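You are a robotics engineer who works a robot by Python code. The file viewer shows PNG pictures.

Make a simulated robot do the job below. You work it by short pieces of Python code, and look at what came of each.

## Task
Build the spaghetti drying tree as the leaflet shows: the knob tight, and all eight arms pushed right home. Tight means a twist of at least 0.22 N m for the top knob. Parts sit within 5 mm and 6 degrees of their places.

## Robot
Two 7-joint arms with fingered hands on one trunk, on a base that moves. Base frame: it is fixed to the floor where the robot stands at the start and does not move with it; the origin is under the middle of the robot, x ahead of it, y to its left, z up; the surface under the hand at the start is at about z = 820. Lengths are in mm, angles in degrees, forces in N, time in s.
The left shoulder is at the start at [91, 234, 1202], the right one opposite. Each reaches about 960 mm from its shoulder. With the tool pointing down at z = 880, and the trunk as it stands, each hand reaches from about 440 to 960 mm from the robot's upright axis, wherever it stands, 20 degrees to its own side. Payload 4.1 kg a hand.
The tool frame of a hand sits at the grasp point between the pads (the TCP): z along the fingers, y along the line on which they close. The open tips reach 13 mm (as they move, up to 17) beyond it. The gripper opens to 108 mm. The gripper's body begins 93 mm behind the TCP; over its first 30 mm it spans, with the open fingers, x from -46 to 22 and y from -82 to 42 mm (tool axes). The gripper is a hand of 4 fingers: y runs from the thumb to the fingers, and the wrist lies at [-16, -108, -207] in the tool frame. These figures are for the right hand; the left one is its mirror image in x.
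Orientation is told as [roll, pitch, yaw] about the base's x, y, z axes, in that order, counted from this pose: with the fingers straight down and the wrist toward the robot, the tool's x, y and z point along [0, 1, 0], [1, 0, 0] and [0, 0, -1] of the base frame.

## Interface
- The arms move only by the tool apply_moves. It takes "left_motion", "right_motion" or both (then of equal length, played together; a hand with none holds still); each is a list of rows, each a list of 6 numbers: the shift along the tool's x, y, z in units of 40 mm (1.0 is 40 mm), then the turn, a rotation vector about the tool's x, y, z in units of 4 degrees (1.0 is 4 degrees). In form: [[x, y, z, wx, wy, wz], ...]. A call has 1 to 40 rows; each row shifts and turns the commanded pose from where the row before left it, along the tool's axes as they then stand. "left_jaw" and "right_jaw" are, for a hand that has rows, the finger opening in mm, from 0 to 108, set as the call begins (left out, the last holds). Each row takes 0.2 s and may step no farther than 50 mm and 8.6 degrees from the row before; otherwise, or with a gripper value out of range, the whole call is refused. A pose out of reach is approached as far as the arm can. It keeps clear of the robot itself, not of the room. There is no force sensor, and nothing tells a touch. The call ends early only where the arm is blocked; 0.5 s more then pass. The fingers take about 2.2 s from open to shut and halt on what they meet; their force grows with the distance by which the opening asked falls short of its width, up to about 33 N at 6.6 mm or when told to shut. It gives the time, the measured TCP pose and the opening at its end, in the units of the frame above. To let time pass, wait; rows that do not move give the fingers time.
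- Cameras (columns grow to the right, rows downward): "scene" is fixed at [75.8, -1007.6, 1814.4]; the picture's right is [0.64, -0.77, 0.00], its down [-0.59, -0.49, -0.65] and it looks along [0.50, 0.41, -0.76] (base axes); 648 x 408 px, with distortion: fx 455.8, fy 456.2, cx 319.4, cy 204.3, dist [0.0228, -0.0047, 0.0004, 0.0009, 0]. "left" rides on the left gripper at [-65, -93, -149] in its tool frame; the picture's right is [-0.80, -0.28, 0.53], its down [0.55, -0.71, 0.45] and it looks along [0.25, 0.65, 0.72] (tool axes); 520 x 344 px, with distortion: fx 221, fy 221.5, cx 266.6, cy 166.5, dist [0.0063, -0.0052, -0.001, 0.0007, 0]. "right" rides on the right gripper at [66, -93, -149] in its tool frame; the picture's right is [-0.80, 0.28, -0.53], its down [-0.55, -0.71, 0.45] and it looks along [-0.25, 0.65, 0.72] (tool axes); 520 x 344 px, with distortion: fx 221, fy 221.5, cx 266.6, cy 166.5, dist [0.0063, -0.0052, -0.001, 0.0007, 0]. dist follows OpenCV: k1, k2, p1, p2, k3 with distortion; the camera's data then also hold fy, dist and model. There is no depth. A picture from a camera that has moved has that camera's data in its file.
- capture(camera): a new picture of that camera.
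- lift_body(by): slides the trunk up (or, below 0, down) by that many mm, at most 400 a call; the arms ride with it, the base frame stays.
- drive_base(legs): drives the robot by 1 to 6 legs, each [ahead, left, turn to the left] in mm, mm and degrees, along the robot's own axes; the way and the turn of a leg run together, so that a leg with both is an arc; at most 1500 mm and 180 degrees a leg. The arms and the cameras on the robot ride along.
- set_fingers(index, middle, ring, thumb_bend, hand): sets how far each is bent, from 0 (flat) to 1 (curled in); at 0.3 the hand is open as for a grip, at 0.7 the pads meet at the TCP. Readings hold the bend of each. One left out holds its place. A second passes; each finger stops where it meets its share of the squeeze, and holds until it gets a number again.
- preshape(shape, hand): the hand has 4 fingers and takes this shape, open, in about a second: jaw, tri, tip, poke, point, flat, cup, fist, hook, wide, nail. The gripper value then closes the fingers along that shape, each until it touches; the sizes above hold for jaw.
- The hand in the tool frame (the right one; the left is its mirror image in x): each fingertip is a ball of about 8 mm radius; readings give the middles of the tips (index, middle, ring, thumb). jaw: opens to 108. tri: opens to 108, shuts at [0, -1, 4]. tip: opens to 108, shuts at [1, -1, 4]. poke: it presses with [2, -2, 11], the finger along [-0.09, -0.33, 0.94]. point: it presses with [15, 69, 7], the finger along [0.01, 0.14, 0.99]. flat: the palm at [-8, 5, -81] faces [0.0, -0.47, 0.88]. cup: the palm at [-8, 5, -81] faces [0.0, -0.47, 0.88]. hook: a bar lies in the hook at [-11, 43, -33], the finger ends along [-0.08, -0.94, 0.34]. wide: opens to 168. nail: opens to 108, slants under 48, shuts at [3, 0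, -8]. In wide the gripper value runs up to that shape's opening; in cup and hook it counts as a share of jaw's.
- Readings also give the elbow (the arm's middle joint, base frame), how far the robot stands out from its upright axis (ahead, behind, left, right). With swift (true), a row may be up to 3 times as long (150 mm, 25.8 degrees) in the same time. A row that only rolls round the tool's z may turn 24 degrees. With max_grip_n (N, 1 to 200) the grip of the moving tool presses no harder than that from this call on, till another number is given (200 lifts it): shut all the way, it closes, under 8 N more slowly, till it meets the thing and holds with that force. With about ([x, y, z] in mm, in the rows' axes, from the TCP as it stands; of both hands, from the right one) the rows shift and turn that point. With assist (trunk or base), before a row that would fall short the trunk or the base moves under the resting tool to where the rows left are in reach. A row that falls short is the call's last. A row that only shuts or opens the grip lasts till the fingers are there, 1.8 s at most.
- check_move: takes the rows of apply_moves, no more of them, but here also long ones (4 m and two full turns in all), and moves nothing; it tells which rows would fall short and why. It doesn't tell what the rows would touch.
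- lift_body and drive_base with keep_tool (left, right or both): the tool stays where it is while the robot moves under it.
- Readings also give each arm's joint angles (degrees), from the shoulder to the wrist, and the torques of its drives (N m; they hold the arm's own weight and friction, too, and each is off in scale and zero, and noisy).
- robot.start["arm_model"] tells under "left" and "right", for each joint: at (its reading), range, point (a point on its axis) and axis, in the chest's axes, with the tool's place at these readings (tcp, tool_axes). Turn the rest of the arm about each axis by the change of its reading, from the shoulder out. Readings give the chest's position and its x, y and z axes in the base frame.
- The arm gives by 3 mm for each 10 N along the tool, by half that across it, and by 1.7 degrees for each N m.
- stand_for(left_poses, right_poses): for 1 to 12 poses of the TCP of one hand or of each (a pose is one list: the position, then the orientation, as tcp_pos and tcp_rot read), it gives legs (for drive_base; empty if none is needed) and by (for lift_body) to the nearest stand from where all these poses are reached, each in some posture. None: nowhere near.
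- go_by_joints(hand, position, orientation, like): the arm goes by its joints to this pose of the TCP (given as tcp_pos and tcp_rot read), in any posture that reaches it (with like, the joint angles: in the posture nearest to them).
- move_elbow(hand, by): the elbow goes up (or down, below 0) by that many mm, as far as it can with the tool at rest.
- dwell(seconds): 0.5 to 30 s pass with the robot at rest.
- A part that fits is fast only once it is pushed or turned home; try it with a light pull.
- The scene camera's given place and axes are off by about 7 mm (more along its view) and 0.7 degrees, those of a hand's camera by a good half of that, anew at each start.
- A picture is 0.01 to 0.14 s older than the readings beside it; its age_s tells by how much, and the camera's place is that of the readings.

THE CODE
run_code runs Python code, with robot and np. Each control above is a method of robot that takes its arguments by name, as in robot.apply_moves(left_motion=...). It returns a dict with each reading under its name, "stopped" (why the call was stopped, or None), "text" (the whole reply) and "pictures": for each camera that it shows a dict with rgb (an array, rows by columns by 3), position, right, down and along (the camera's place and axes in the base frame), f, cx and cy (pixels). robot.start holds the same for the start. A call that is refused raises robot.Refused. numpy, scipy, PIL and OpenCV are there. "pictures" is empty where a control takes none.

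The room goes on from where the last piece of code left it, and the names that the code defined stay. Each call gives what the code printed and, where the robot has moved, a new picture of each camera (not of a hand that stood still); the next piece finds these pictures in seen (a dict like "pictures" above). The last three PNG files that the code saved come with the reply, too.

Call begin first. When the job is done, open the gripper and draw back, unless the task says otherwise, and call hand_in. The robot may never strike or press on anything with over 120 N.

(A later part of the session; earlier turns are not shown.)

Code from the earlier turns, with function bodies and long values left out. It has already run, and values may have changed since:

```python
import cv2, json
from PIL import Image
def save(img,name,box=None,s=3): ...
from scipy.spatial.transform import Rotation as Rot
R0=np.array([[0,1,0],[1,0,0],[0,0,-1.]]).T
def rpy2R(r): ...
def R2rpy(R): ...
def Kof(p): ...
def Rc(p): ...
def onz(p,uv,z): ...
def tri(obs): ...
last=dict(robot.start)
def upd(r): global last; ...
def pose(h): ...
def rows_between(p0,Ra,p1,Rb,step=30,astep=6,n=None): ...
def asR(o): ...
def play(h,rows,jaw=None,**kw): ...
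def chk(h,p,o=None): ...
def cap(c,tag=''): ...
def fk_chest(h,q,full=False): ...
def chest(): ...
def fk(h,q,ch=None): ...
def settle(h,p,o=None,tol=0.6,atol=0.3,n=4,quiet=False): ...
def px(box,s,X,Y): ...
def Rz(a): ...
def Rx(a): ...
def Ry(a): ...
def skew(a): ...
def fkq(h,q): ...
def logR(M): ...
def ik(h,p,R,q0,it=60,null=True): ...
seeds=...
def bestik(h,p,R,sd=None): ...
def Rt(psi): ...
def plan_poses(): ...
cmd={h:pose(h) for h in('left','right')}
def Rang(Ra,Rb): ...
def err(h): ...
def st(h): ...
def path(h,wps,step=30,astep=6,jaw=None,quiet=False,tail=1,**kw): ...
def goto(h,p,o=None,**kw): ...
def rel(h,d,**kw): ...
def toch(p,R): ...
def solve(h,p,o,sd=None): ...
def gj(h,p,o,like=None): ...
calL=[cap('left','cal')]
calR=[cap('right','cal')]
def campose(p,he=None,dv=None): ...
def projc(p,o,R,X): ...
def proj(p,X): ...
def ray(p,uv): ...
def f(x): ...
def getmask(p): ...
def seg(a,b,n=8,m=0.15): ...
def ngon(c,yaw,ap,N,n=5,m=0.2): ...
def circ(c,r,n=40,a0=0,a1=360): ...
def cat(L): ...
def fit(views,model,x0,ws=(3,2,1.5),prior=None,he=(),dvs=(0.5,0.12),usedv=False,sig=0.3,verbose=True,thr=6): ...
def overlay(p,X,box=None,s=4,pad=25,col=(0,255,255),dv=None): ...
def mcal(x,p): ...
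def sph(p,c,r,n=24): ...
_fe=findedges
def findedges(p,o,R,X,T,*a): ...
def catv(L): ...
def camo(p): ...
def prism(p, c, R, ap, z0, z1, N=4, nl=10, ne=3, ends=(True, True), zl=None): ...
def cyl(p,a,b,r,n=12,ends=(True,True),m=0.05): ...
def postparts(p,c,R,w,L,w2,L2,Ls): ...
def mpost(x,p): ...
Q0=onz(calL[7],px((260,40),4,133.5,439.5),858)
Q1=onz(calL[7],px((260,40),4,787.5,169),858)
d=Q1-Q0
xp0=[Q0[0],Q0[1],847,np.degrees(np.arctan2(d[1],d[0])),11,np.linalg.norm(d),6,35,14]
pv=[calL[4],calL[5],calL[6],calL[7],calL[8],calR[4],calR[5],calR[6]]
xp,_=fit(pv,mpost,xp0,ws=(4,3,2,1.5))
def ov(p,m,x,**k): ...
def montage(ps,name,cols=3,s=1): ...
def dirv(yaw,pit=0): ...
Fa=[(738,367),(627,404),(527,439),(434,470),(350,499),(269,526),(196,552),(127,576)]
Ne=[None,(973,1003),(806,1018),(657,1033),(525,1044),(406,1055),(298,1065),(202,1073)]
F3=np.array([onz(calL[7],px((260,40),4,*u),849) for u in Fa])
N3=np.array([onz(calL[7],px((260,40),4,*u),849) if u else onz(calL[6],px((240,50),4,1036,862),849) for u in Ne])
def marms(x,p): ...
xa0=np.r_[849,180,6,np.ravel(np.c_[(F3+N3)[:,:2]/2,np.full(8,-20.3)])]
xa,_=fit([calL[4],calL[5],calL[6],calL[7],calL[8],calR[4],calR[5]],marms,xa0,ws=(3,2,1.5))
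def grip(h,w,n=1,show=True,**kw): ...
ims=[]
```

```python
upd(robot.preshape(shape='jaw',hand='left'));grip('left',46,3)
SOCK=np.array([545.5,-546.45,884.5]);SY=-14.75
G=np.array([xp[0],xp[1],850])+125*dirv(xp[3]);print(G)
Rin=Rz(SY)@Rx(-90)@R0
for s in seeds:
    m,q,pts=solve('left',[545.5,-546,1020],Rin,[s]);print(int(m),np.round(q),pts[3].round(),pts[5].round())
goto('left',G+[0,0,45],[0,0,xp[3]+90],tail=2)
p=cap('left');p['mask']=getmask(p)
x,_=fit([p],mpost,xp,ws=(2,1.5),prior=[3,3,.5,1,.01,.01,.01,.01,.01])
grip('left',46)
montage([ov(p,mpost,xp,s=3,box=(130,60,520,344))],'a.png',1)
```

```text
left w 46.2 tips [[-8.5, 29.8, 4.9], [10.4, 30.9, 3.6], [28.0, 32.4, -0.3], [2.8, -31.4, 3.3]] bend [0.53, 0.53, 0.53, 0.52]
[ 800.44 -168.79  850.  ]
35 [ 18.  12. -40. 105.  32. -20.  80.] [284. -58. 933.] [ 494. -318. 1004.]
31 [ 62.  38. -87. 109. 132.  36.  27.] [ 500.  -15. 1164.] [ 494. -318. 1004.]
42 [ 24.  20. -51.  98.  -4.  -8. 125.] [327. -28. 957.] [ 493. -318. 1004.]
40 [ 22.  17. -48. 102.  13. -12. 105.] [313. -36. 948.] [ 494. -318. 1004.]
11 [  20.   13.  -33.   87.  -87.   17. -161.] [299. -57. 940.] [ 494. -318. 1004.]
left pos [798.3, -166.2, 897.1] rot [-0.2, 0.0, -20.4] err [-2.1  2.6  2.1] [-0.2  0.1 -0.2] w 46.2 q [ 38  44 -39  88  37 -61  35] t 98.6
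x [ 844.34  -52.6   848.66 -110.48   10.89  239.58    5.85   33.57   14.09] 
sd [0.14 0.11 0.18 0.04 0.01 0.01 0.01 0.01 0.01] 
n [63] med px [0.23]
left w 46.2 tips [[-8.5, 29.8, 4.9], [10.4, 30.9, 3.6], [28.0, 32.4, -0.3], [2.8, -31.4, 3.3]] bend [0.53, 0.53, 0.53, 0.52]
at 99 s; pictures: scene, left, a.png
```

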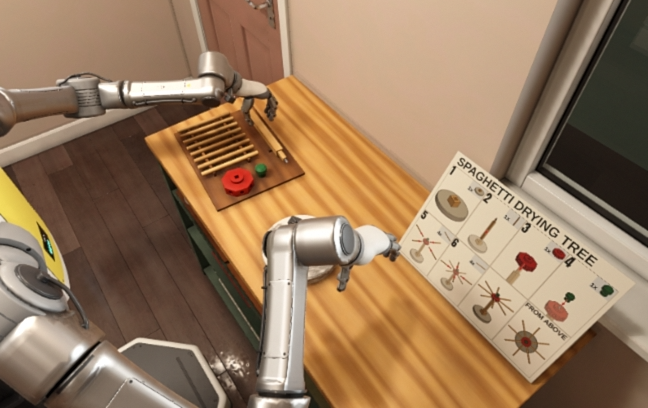

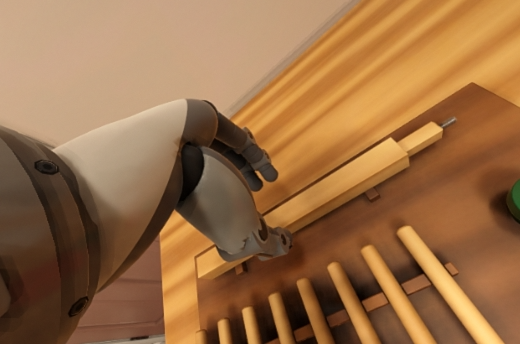

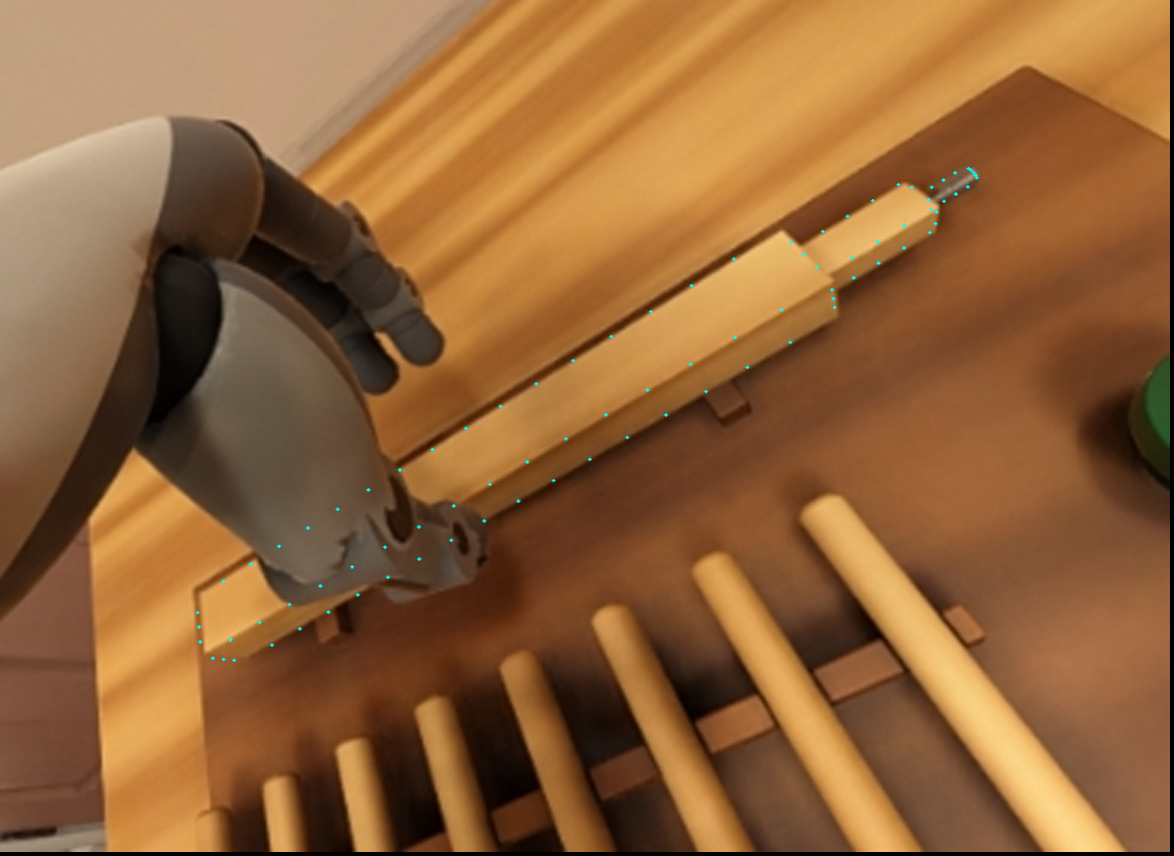

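```python
def servo(h,p,o=None,tol=0.8,n=4,g=0.6,quiet=True):
    p=np.array(p,float);Rb=None if o is None else asR(o)
    for i in range(n):
        pm,Rm=pose(h);e=p-pm;rv=np.zeros(3) if Rb is None else Rot.from_matrix(Rb@Rm.T).as_rotvec()
        if np.linalg.norm(e)<tol and np.degrees(np.linalg.norm(rv))<0.4: break
        goto(h,cmd[h][0]+g*e,Rot.from_rotvec(g*rv).as_matrix()@cmd[h][1],quiet=quiet)
    print(h,'servo',i,'left',(p-pose(h)[0]).round(1))
goto('left',G+[0,0,8],step=12);servo('left',G+[0,0,8])
rel('left',[0,0,-8],step=4);servo('left',G);st('left')
grip('left',0,1,max_grip_n=10);grip('left',0,3,max_grip_n=200);grip('left',0,3);st('left')
```

```text
left pos [798.3, -167.7, 859.0] rot [-0.1, 0.0, -20.4] err [-2.1  1.1  1. ] [-0.1  0.  -0.2] w 46.2 q [ 36  42 -40  84  35 -57  34] t 100.1
left servo 2 left [ 0.4 -0.5  0. ]
left pos [802.2, -168.5, 850.4] rot [-0.1, 0.0, -20.4] err [-0.   1.1  0.9] [-0.1  0.  -0.2] w 46.2 q [ 36  41 -41  82  35 -56  33] t 101.9
left servo 3 left [ 1.4 -1.1 -0.4]
left pos [799.0, -167.7, 850.4] rot [-0.1, 0.0, -20.4] err [-1.4  2.4  1.1] [-0.1  0.  -0.2] w 46.2 q [ 36  41 -40  82  34 -56  34] t 104.1
left w 19.5 tips [[-8.7, 14.4, 4.3], [9.0, 14.5, 3.4], [28.3, 12.9, -0.1], [0.7, -18.6, 2.6]] bend [0.66, 0.66, 0.66, 0.61]
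left w 12.7 tips [[-10.9, 12.4, 4.8], [9.5, 13.5, 4.0], [27.1, 12.8, -0.1], [0.7, -18.6, 2.6]] bend [0.66, 0.66, 0.67, 0.61]
left w 14.2 tips [[-2.2, 14.0, 3.0], [11.2, 13.4, 3.3], [28.0, 10.1, -0.9], [0.4, -18.0, 2.6]] bend [0.66, 0.67, 0.69, 0.61]
left pos [799.0, -167.7, 850.3] rot [-0.2, 0.0, -20.4] err [-1.4  2.4  1. ] [-0.2  0.1 -0.2] w 14.2 q [ 36  41 -40  82  34 -56  34] t 108.4
at 108 s; pictures: scene, left
```

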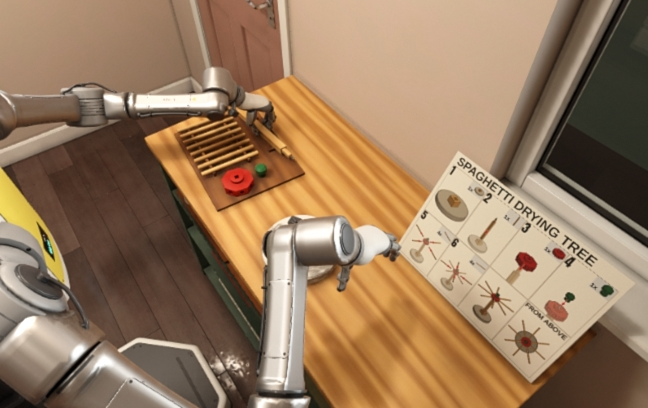

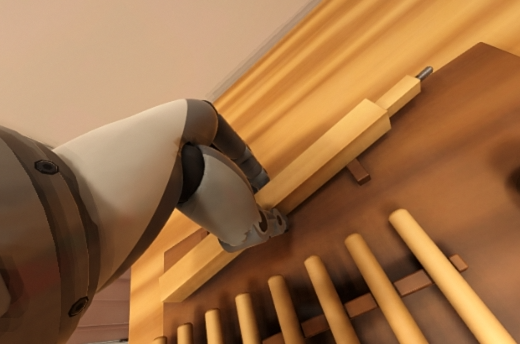

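```python
grip('left',50,4)
rel('left',[0,0,50],step=12,tail=2)
p=cap('left')
save(p['rgb'],'a.png',(130,40,520,344),3)
```

```text
left w 48.7 tips [[-9.9, 32.7, 4.6], [9.8, 33.5, 3.5], [27.7, 32.8, -0.2], [3.5, -33.2, 2.2]] bend [0.51, 0.51, 0.52, 0.52]
left pos [798.7, -167.3, 899.7] rot [-0.1, 0.0, -20.4] err [-1.7  2.8  0.4] [-0.1  0.  -0.2] w 48.7 q [ 38  44 -39  88  37 -62  34] t 112.1
at 112 s; pictures: scene, left, a.png
```

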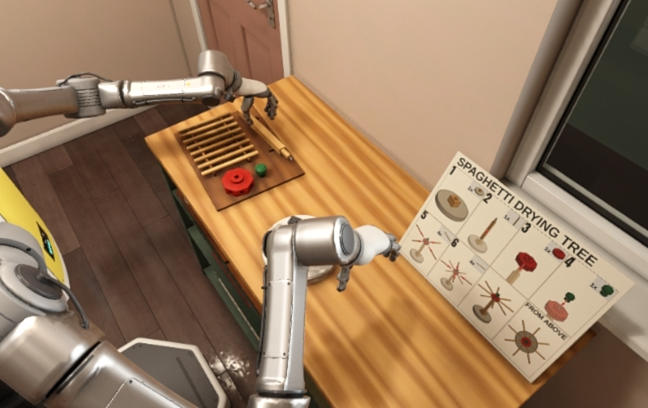

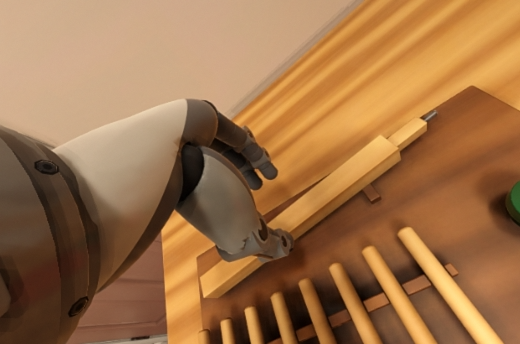

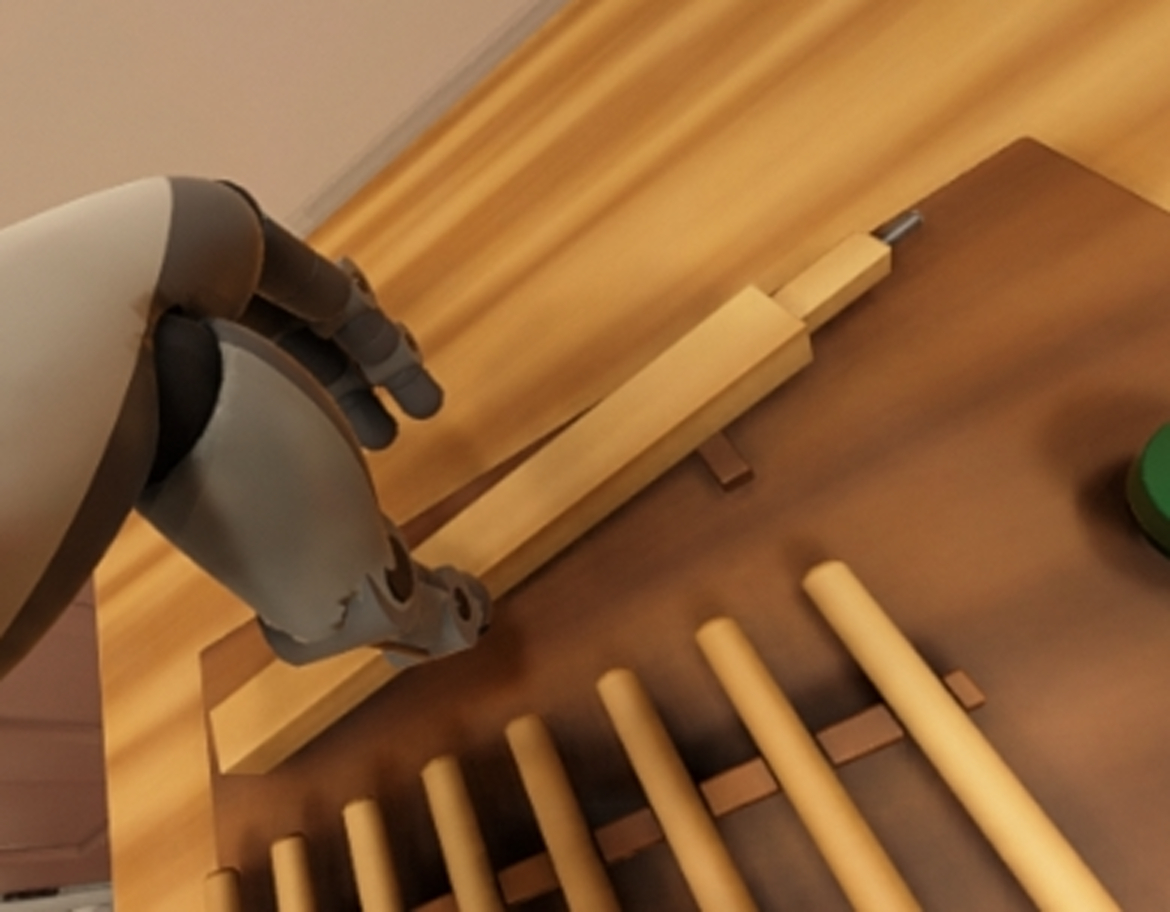

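```python
Q0=onz(p,px((130,40),3,215,742),860);Q1=onz(p,px((130,40),3,780,305),860);d=Q1-Q0;print(Q0,Q1,np.linalg.norm(d))
x0=np.r_[Q0[:2],849.3,np.degrees(np.arctan2(d[1],d[0])),xp[4:]]
xp2,_=fit([p],mpost,x0,ws=(3,2,1.5),prior=[3,3,.3,2,.01,.01,.01,.01,.01])
G=np.array([xp2[0],xp2[1],850])+125*dirv(xp2[3]);print(G)
upd(robot.preshape(shape='tri',hand='left'));grip('left',44,3)
goto('left',G+[0,0,45]+[1.5,-2,-1],[0,0,xp2[3]+90.2],tail=2)
goto('left',G+[1.5,-2,-1],step=8);st('left');print(G-pose('left')[0])
grip('left',26,3);grip('left',0,3,max_grip_n=12)
p1=cap('left')
grip('left',0,4,max_grip_n=25);grip('left',0,3)
p2=cap('left');montage([p1,p2],'a.png',2,1.5)
```

```text
[825.87 -43.57 860.  ] [ 770.56 -276.65  860.  ] 239.5469868904386
x [ 825.9   -43.46  849.11 -103.11   10.89  239.58    5.85   33.57   14.1 ] 
sd [0.12 0.1  0.15 0.03 0.01 0.01 0.01 0.01 0.01] 
n [67] med px [0.12]
[ 797.55 -165.2   850.  ]
left w 43.3 tips [[-9.0, 28.9, 3.9], [8.9, 29.0, 4.2], [27.4, -7.5, -60.4], [2.6, -30.1, 2.8]] bend [0.54, 0.54, 0.95, 0.54]
left pos [797.5, -165.5, 895.7] rot [-0.1, 0.3, -12.8] err [-1.5  1.7  1.7] [-0.   0.3  0.1] w 43.4 q [ 37  42 -39  88  32 -65  43] t 115.9
left pos [798.8, -165.7, 849.3] rot [-0.1, 0.3, -12.8] err [-0.2  1.5  0.3] [-0.   0.3  0.1] w 43.5 q [ 35  40 -40  83  29 -60  42] t 117.6
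left pos [798.8, -165.7, 849.3] rot [-0.1, 0.3, -12.8] err [-0.2  1.5  0.3] [-0.   0.3  0.1] w 43.5 q [ 35  40 -40  83  29 -60  42] t 117.6
[-1.25  0.5   0.7 ]
left w 24.2 tips [[-10.4, 21.2, 5.4], [9.8, 20.1, 4.0], [27.1, -8.3, -60.6], [0.8, -22.2, 4.1]] bend [0.59, 0.61, 0.95, 0.61]
left w 17.7 tips [[-9.9, 15.5, 5.2], [9.2, 15.7, 4.8], [27.5, -5.7, -70.1], [0.1, -17.4, 2.7]] bend [0.63, 0.64, 1.0, 0.63]
left w 15.6 tips [[-9.9, 16.2, 4.0], [10.1, 15.8, 3.9], [26.8, -5.2, -70.7], [-0.5, -16.3, 2.8]] bend [0.64, 0.64, 1.0, 0.63]
left w 15.6 tips [[-9.9, 16.2, 4.0], [10.1, 15.8, 3.9], [26.8, -5.2, -70.7], [-0.5, -16.3, 2.8]] bend [0.64, 0.64, 1.0, 0.64]
at 123 s; pictures: scene, left, a.png
```

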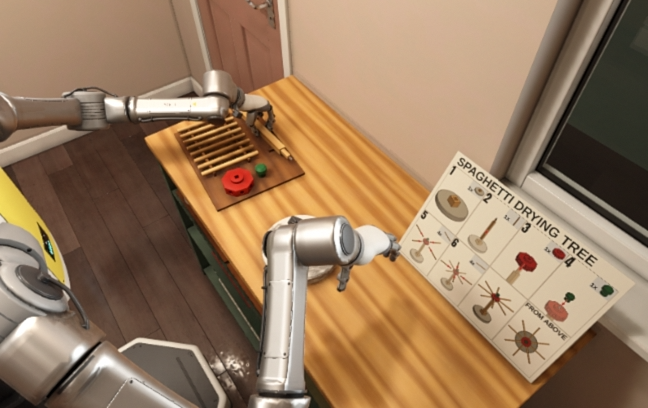

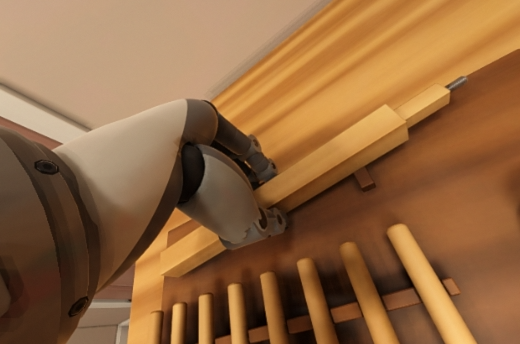

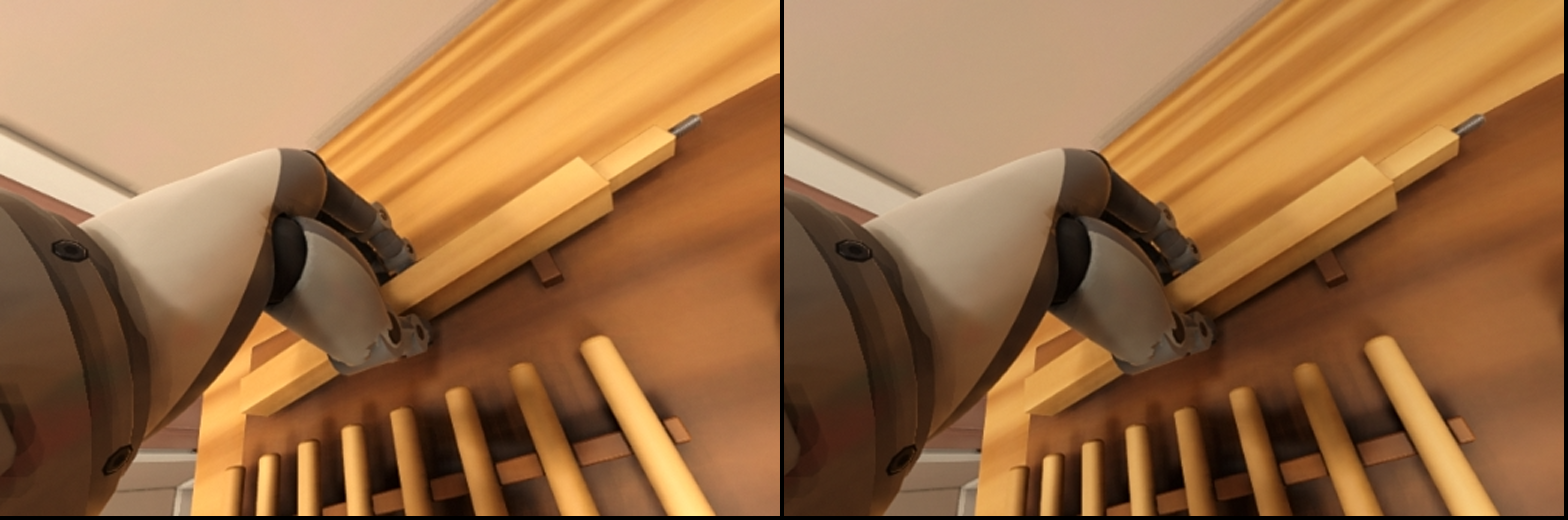

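```python
rel('left',[0,0,30],step=8)
rel('left',[-60,-40,190],step=25)
print(chk('left',[600,-400,1075],Rin)['text'])
r=goto('left',[600,-400,1075],Rin,step=20,astep=4)
print(last['left_elbow'],last['left_fingertips'])
```

```text
left pos [798.3, -167.1, 878.0] rot [-0.1, 0.3, -12.8] err [-0.7  0.1 -1. ] [-0.   0.3  0.1] w 15.5 q [ 36  41 -39  86  30 -63  42] t 124.8
left pos [738.5, -206.3, 1069.1] rot [0.0, 0.3, -12.8] err [-0.5  0.9  0.1] [0.1 0.3 0.1] w 15.2 q [ 45  47 -33 111  39 -90  51] t 127.3
every row is in reach
left fingertips at the last pose, as now bent (base frame): [[614.0, -408.0, 1085.0], [614.0, -408.0, 1065.0], [613.0, -331.0, 1048.0], [583.0, -399.0, 1075.0]]
left pos [600.4, -400.2, 1075.3] rot [-90.0, -0.1, -14.3] err [ 0.4 -0.2  0.3] [-0.  -0.1  0.4] w 15.1 q [ 13  16 -13 118  64 -43  57] t 132.6
[268.0, -14.3, 934.0] [[-9.9, 16.2, 4.0], [8.0, 16.4, 3.5], [26.8, -5.2, -70.7], [-0.5, -16.3, 2.8]]
at 133 s; pictures: scene, left
```

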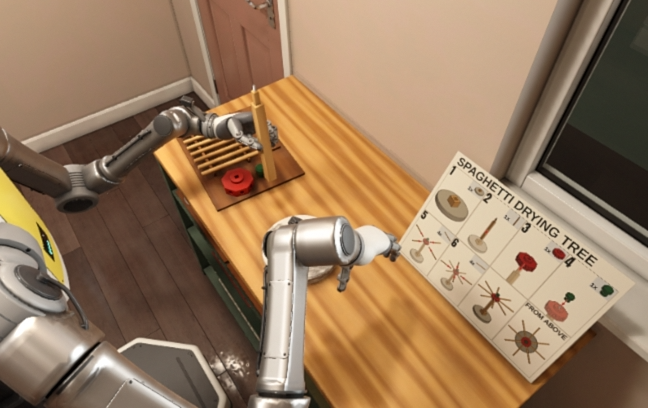

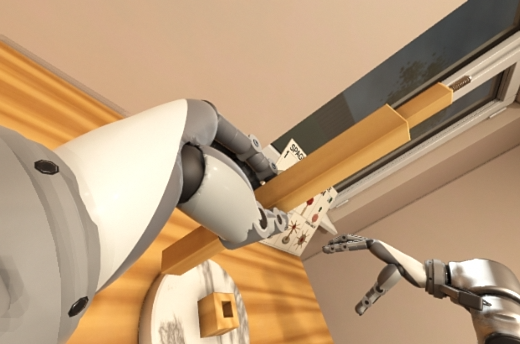

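```python
def viewpose(h,X,R,uv,dist):
    p=(calL if h=='left' else calR)[0];q=dict(p);q.pop('dv',None);o,d=ray(q,uv);t,Rt_=p['tcp'];loc=Rt_.T@(o+d*dist-t)
    return np.array(X,float)-asR(R)@loc,loc
vp,loc=viewpose('right',SOCK,[0,0,0],(135,150),215);print(vp,loc)
goto('right',vp+[0,0,40],[0,0,0]);goto('right',vp,tail=2)
goto('left',[545.5,-546.4,1070],Rin,step=20);goto('left',[545.5,-546.4,884.5+125+25],Rin,step=10,tail=2)
pl,pr=cap('left'),cap('right')
PD=[10.95,240,5.85,33.5,14.1]
def rotv(v): return Rot.from_rotvec(np.radians(v)).as_matrix()
def mpostup(x,p):   # x: foot centre, tilt x, tilt y, yaw
    R=rotv([x[3],x[4],0])@Rz(x[5]);return catv(postparts(p,x[:3],R,*PD))
t,R=pose('left');x0=np.r_[t+R@[125,0,0],0,0,SY]
montage([ov(p,mpostup,x0,s=3) for p in(pl,pr)],'a.png',2)
```

```text
[ 536.03 -658.87  921.45] [112.42   9.47  36.95]
right pos [533.9, -657.4, 961.8] rot [-0.1, 0.3, 0.0] err [-2.1  1.5  0.4] [-0.1  0.3  0. ] w 107.7 q [ 27  45 -33 122  32 -81  40] t 135.1
right pos [536.0, -656.4, 921.6] rot [-0.1, 0.3, 0.0] err [-0.   2.5  0.2] [-0.1  0.3  0. ] w 107.7 q [ 25  43 -35 118  28 -77  39] t 136.4
left pos [547.6, -546.3, 1070.8] rot [-89.9, -0.1, -14.3] err [2.1 0.1 0.8] [ 0.1 -0.1  0.5] w 15.1 q [ 18   7 -33 112  33 -32  77] t 138.7
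left pos [547.2, -545.6, 1034.5] rot [-89.9, -0.1, -14.3] err [1.7 0.8 0. ] [ 0.1 -0.1  0.5] w 15.2 q [ 16   8 -35 108  36 -26  74] t 140.4
at 140 s; pictures: scene, right, left, a.png
```

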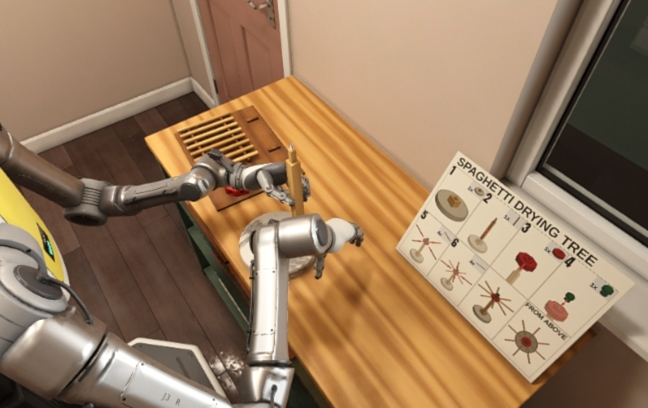

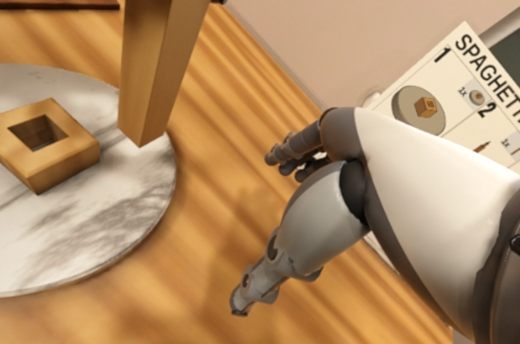

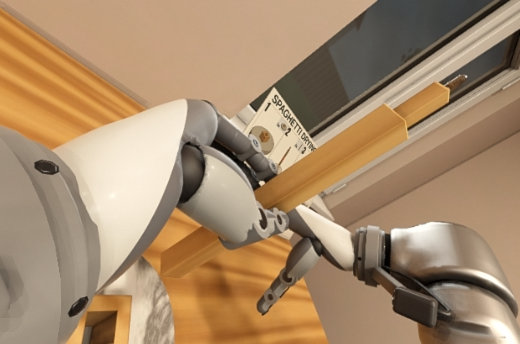

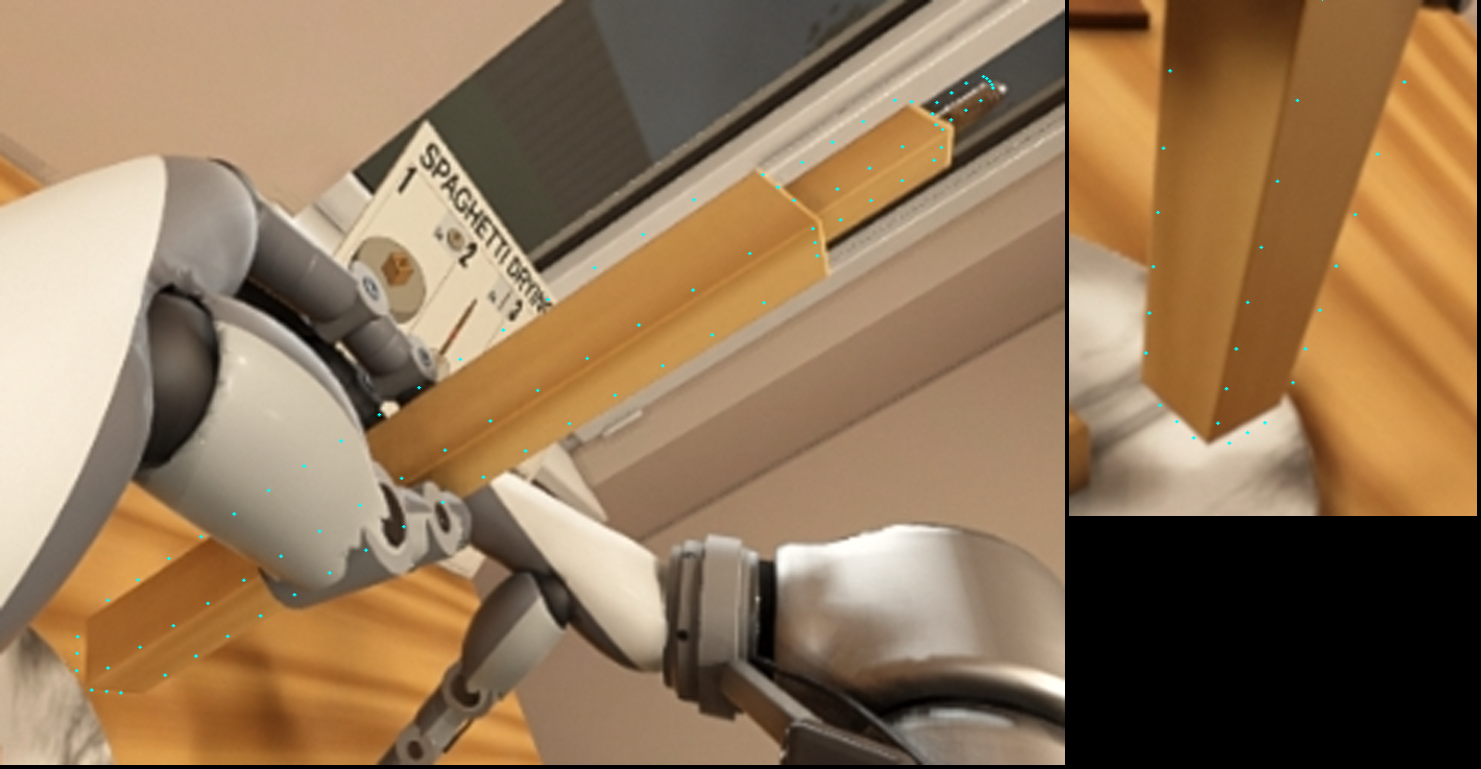

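```python
ps=cap('scene')
print(onz(pr,(38,133),884.5),[onz(pr,u,884.5).round(1) for u in[(8,127),(45,114),(68,136),(31,151)]])
upd(robot.dwell(seconds=2));pr2=cap('right');ps2=cap('scene')
print(np.abs(pr2['rgb'].astype(int)-pr['rgb']).mean())
montage([overlay(dict(robot.start['pictures']['scene'],cam='scene'),np.array([[0,0,0.]]),box=(130,80,380,310),s=3),overlay(ps2,np.array([[0,0,0.]]),box=(130,80,380,310),s=3)],'a.png',2)
montage([pr,pr2],'b.png',2,1.5)
```

```text
[ 518.42 -491.56  884.5 ] [array([ 512. , -478.1,  884.5]), array([ 533.1, -483.3,  884.5]), array([ 527.4, -504.7,  884.5]), array([ 505.5, -498.6,  884.5])]
5.3105377906976745
at 142 s; pictures: scene, a.png, b.png
```

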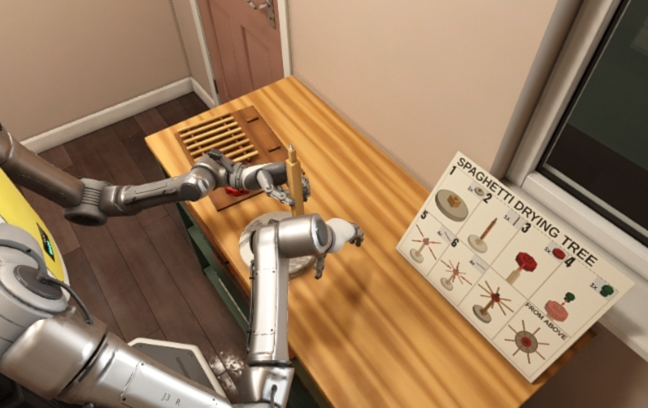

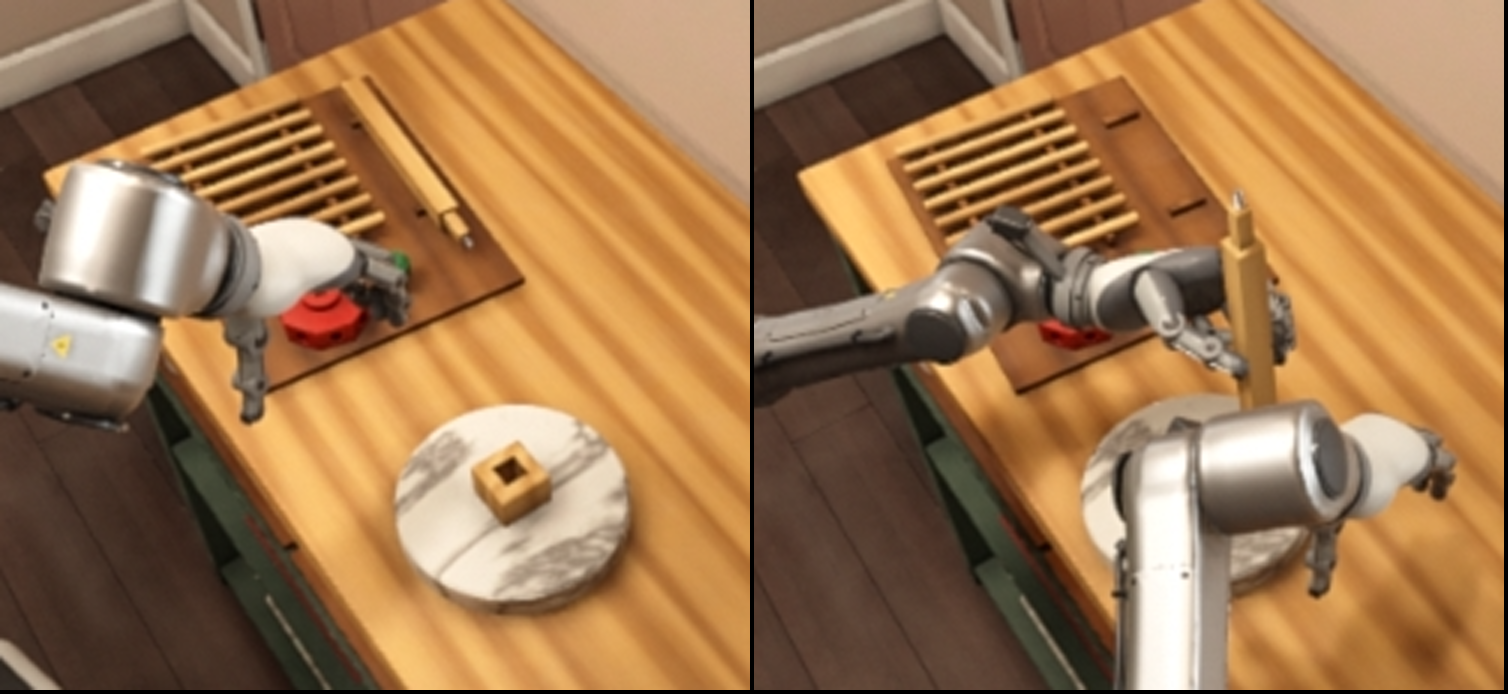

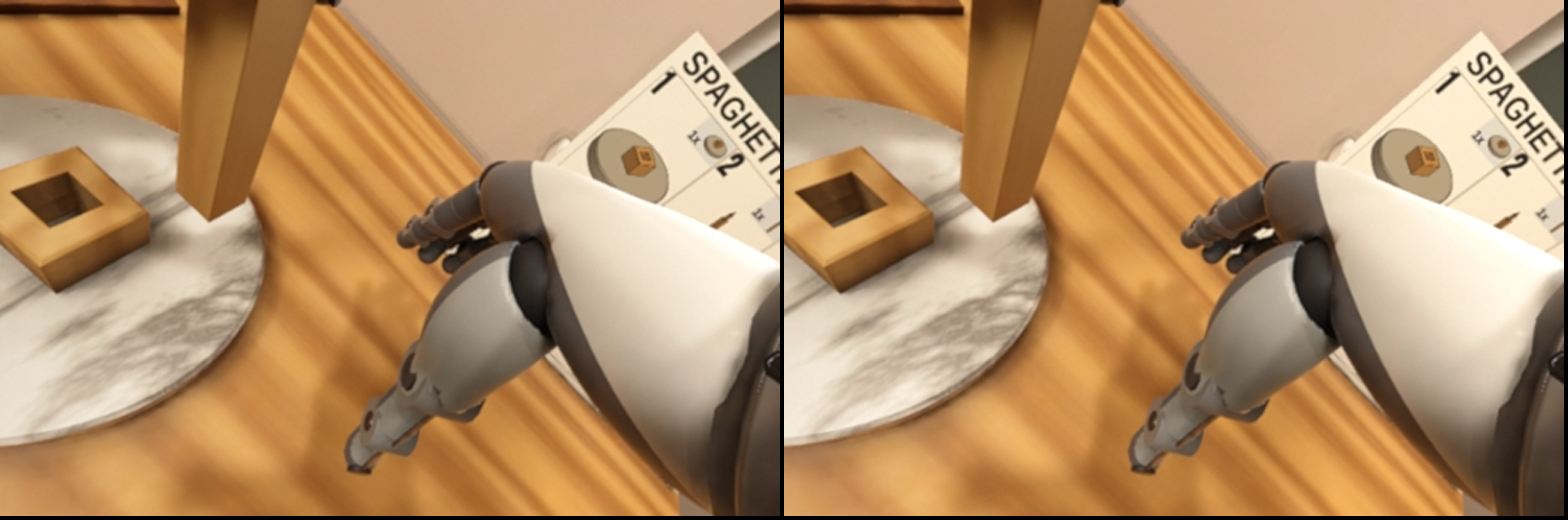

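```python
def mbase(x,p):
    c=np.array([x[0],x[1],x[2]]);return catv(ngon(c,x[3],11.15,4)+ngon(c,x[3],23.8,4,7)+[circ(c-[0,0,38.3],99.8,60)])
xb,_=fit([pr],mbase,[519.5,-491.3,884.5,SY],ws=(3,2,1.5),prior=[5,5,.3,3])
SOCK=xb[:3].copy()
goto('left',SOCK+[0,0,125+20],step=15,tail=2)
vp,loc=viewpose('right',SOCK,[0,0,0],(135,150),215);goto('right',vp,tail=2)
pl,pr=cap('left'),cap('right')
t,R=pose('left');x0=np.r_[t+R@[125,0,0],0,0,SY]
MASKC={'left':np.array([(0,120),(55,143),(130,106),(190,93),(217,98),(262,140),(282,172),(270,200),(292,212),(292,240),(232,256),(175,219),(133,272),(68,344),(0,344)],np.int32)}
def setmask(p,polys):
    m=np.ones(p['rgb'].shape[:2],np.uint8)
    for q in polys: cv2.fillPoly(m,[np.array(q,np.int32)],0)
    p['mask']=m
setmask(pl,[MASKC['left']])
xq,_=fit([pl,pr],mpostup,x0,ws=(5,3,2,1.5),prior=[3,3,3,2,2,3])
montage([overlay(p,np.vstack([mpostup(xq,p)[0][mpostup(xq,p)[2]],mbase(xb,p)[0][:48]]),s=3) for p in(pl,pr)],'a.png',2)
```

```text
x [ 518.87 -492.54  884.92  -14.16] 
sd [0.07 0.07 0.14 0.31] 
n [60] med px [0.21]
left pos [518.7, -492.5, 1030.1] rot [-89.9, -0.1, -14.3] err [-0.2  0.   0.2] [ 0.1 -0.1  0.5] w 15.5 q [ 10  14 -35 117  37 -26  74] t 144.3
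right pos [510.2, -606.0, 923.7] rot [0.1, 0.1, -0.2] err [ 0.8 -1.   1.8] [ 0.1  0.1 -0.2] w 107.7 q [ 23  40 -39 124  22 -83  44] t 145.8
x [ 519.83 -491.95  903.11   -0.42   -0.24  -16.31] 
sd [0.1  0.09 0.11 0.06 0.03 0.19] 
n [52, 26] med px [0.17, 0.19]
at 146 s; pictures: scene, right, left, a.png
```

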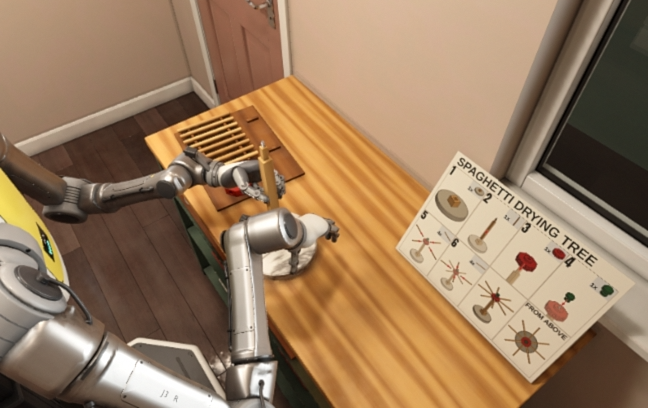

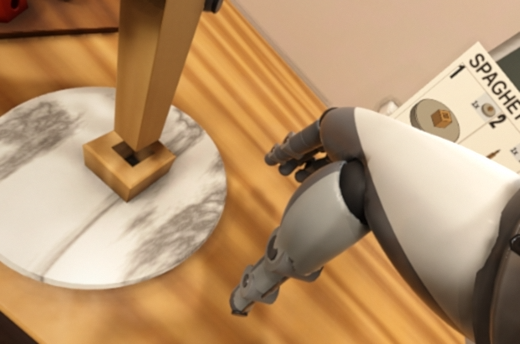

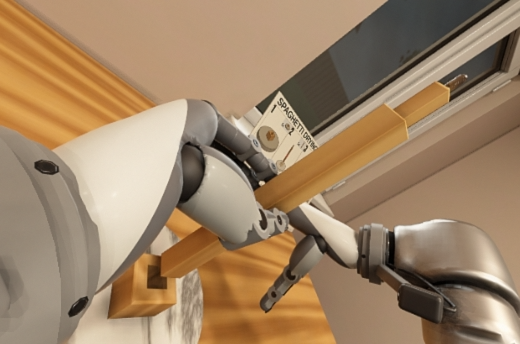

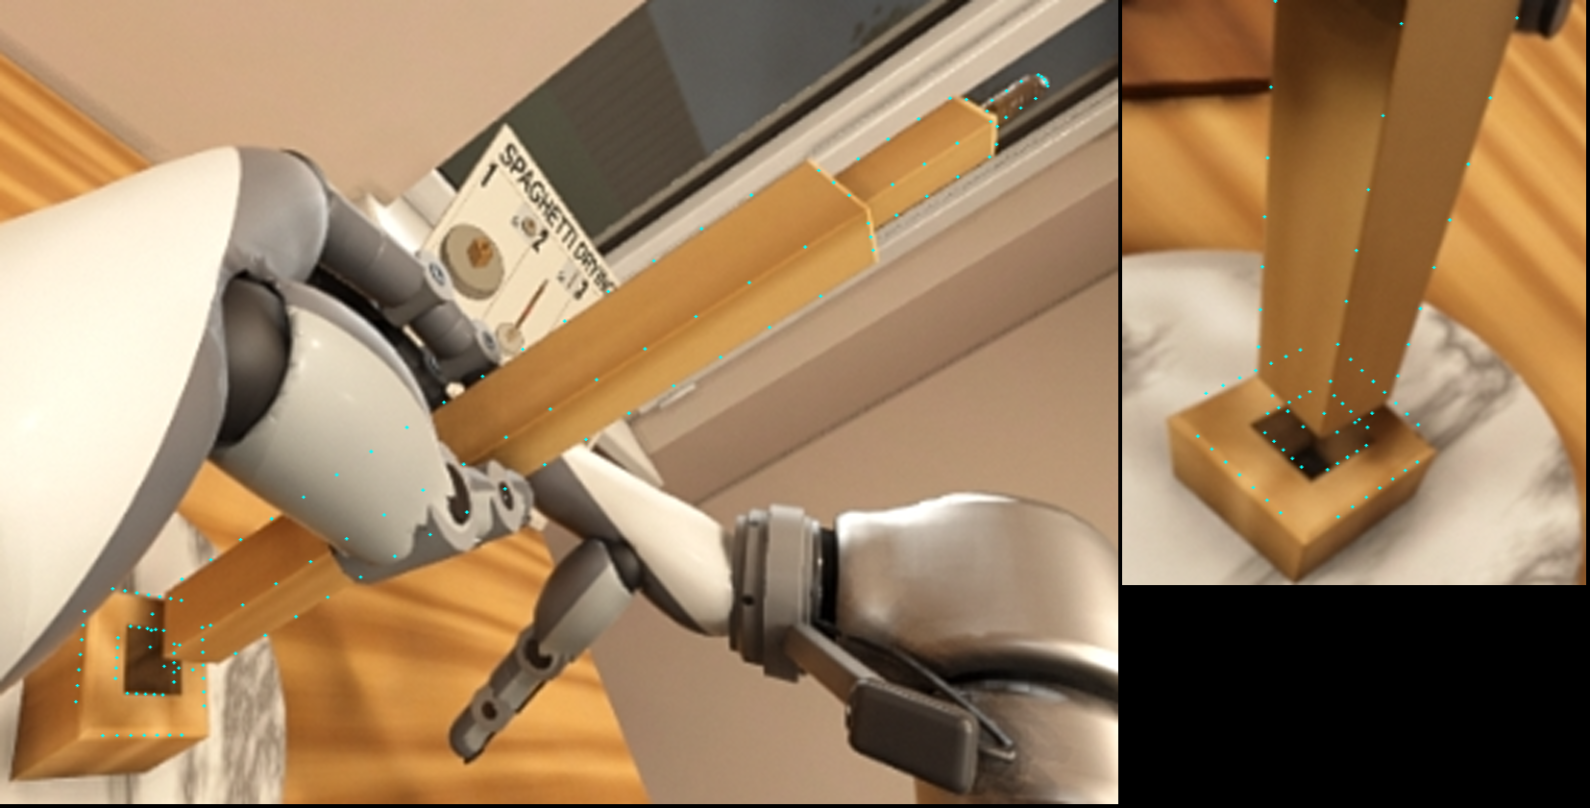

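```python
def inhull(p,X,C,marg=2.):
    uv=proj(p,X);c=proj(p,C);c=c[c[:,0]>-900]
    if len(c)<3: return np.zeros(len(uv),bool)
    h=cv2.convexHull(c.astype(np.float32));return np.array([cv2.pointPolygonTest(h,(float(u[0]),float(u[1])),True)>-marg for u in uv])
def boxpts(c,R,w,z0,z1,n=6): return np.array([c+R@[a*w,b*w,z] for a in(-1,1) for b in(-1,1) for z in np.linspace(z0,z1,n)])
def mjoint(x,p):
    X,T,v=mbase(x[:4],p);X2,T2,v2=mpostup(x[4:],p)
    key=('occ',len(X))
    if p.get('_occx') is None or np.abs(p['_occx']-x).max()>0.3:
        R=rotv([x[7],x[8],0])@Rz(x[9]);p['_occx']=x.copy()
        p['_occ']=~inhull(p,X,boxpts(x[4:7],R,11,max(0,x[2]-x[6]),240,12),2.5)
        p['_occ'][48:]&=~inhull(p,X[48:],boxpts(np.r_[x[:3]],Rz(x[3]),24,-38,0))
    return np.vstack([X,X2]),np.vstack([T,T2]),np.r_[v&p['_occ'],v2&(X2[:,2]>x[2]+1)]
def meas_post(x0,ws=(3,2,1.5),show=True):
    pl,pr=cap('left'),cap('right');setmask(pl,[MASKC['left']])
    x,sd=fit([pl,pr],mjoint,x0,ws=ws,prior=[3,3,.7,1,3,3,3,2,2,3],usedv=True,dvs=(0.7,0.2),verbose=False)
    pl['dv']=x[10:16];pr['dv']=x[16:22];d=x[4:7]-x[:3]
    print('base',x[:4],'foot-sock',d,'in socket axes',Rz(x[3]).T@d,'tilt',x[7:9],'dyaw',x[9]-x[3]);print('dv',x[10:])
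    if show:
        ims=[]
        for p in(pl,pr):
            c=proj(p,x[:3])[0].astype(int);b=(max(0,c[0]-50),max(0,c[1]-55),c[0]+55,min(344,c[1]+50));ims.append(ov(p,mjoint,x[:10],box=b,s=7))
        montage(ims,'a.png',2)
    return x[:10]
def moveabout(h,c,d,rv,**kw):
    p,R=cmd[h];D=rotv(np.array(rv,float));return goto(h,c+D@(p-c)+np.array(d,float),D@R,**kw)
xj=meas_post(np.r_[xb,xq])
moveabout('left',xj[4:7],xj[:3]+[0,0,5]-xj[4:7],[-xj[7],-xj[8],xj[3]-xj[9]],step=4,tail=2)
xj=meas_post(np.r_[xj[:4],xj[:3]+[0,0,5],0,0,xj[3]])
```

```text
base [ 517.56 -494.19  884.15  -14.46] foot-sock [ 2.77  0.8  20.47] in socket axes [ 2.48  1.47 20.47] tilt [-0.62 -0.19] dyaw -2.1399015223445037
dv [-0.04  1.48  0.76  0.23  0.11  0.13  0.09 -1.31 -0.08 -0.08  0.09 -0.14]
left pos [517.5, -494.2, 1014.5] rot [-89.4, 0.5, -12.4] err [1.  0.6 0. ] [0.1 0.2 0.2] w 15.7 q [  8  12 -35 116  34 -26  73] t 147.5
base [ 516.76 -494.21  883.75  -14.73] foot-sock [-0.55  0.35  6.5 ] in socket axes [-0.62  0.2   6.5 ] tilt [0.2 0.1] dyaw -0.09384103115343478
dv [ 0.69  1.14  0.42  0.19  0.11  0.21 -0.57 -1.15 -0.08 -0.15  0.17 -0.12]
at 147 s; pictures: scene, left, a.png
```

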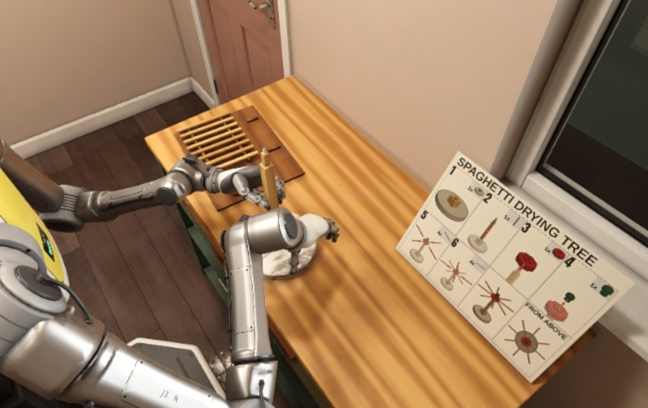

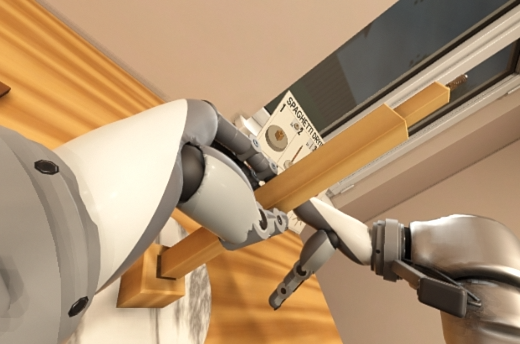

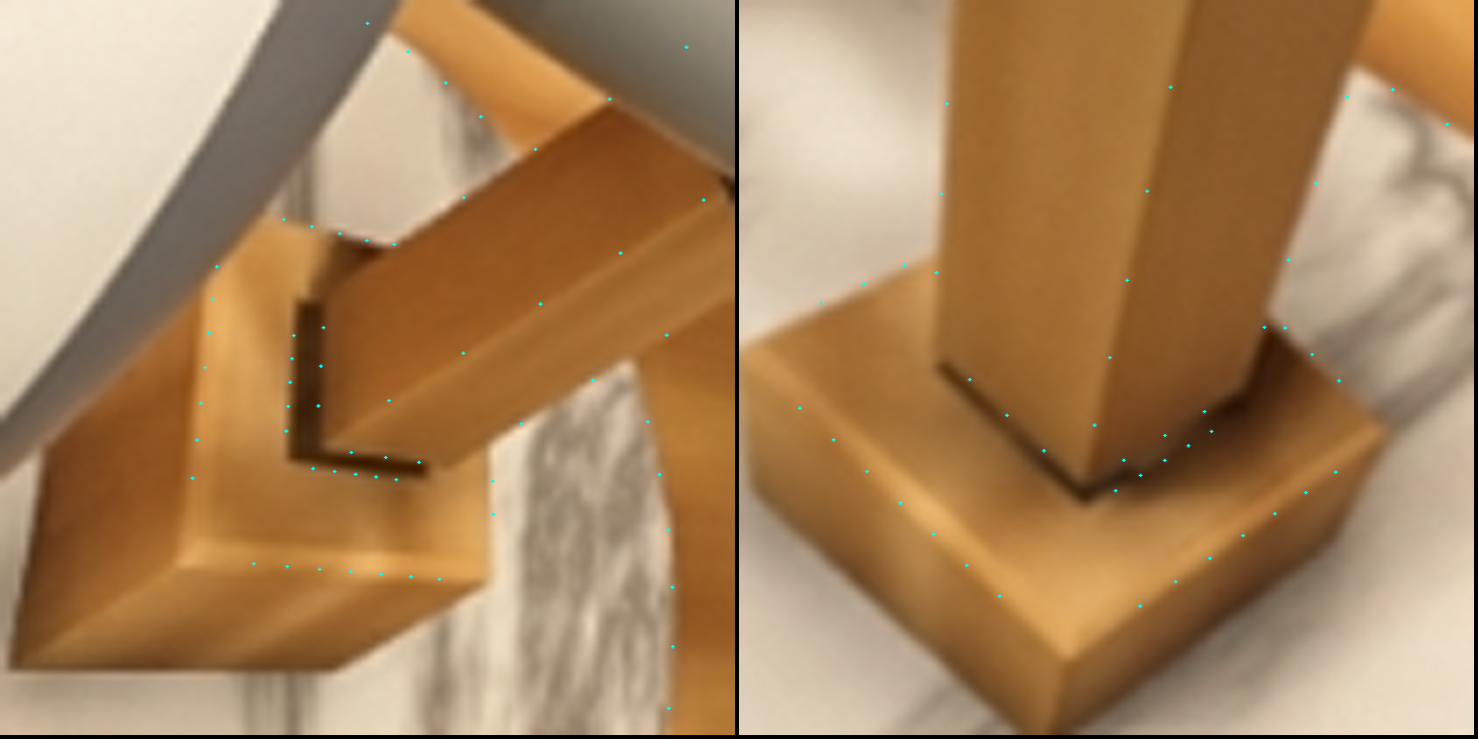

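```python
rel('left',[0.4,-0.2,-4],step=2,tail=2)
xj=meas_post(np.r_[xj[:4],xj[:3]+[0,0,2.5],0,0,xj[3]],ws=(1.5,1))
rel('left',[0,0,-6],step=1.5,tail=2)
pl,pr=cap('left'),cap('right');montage([pl,pr],'b.png',2,1.5);print(last['left_fingertips'],last['left_joint torques'])
```

```text
left pos [517.3, -495.2, 1010.6] rot [-89.4, 0.5, -12.4] err [ 0.4 -0.2  0.1] [0.1 0.2 0.2] w 15.7 q [  8  12 -35 116  34 -25  73] t 149.0
base [ 516.9  -493.2   883.88  -14.32] foot-sock [-0.83  0.38  1.59] in socket axes [-0.9   0.16  1.59] tilt [0.58 0.2 ] dyaw -1.196154952329369
dv [ 0.16 -0.03 -0.12  0.34  0.04  0.02 -0.13 -0.1   0.03 -0.17  0.22 -0.01]
left pos [518.0, -494.7, 1005.6] rot [-89.4, 0.5, -12.4] err [1.1 0.3 1.1] [0.1 0.2 0.2] w 15.8 q [  8  13 -36 115  35 -24  73] t 150.7
[[-10.2, 15.4, 4.0], [10.0, 16.4, 4.3], [26.8, -5.2, -70.7], [-0.1, -16.2, 3.1]] [8.89, -3.1, 0.68, 7.67, -0.88, 1.38, 0.23]
at 151 s; pictures: scene, left, a.png, b.png
```

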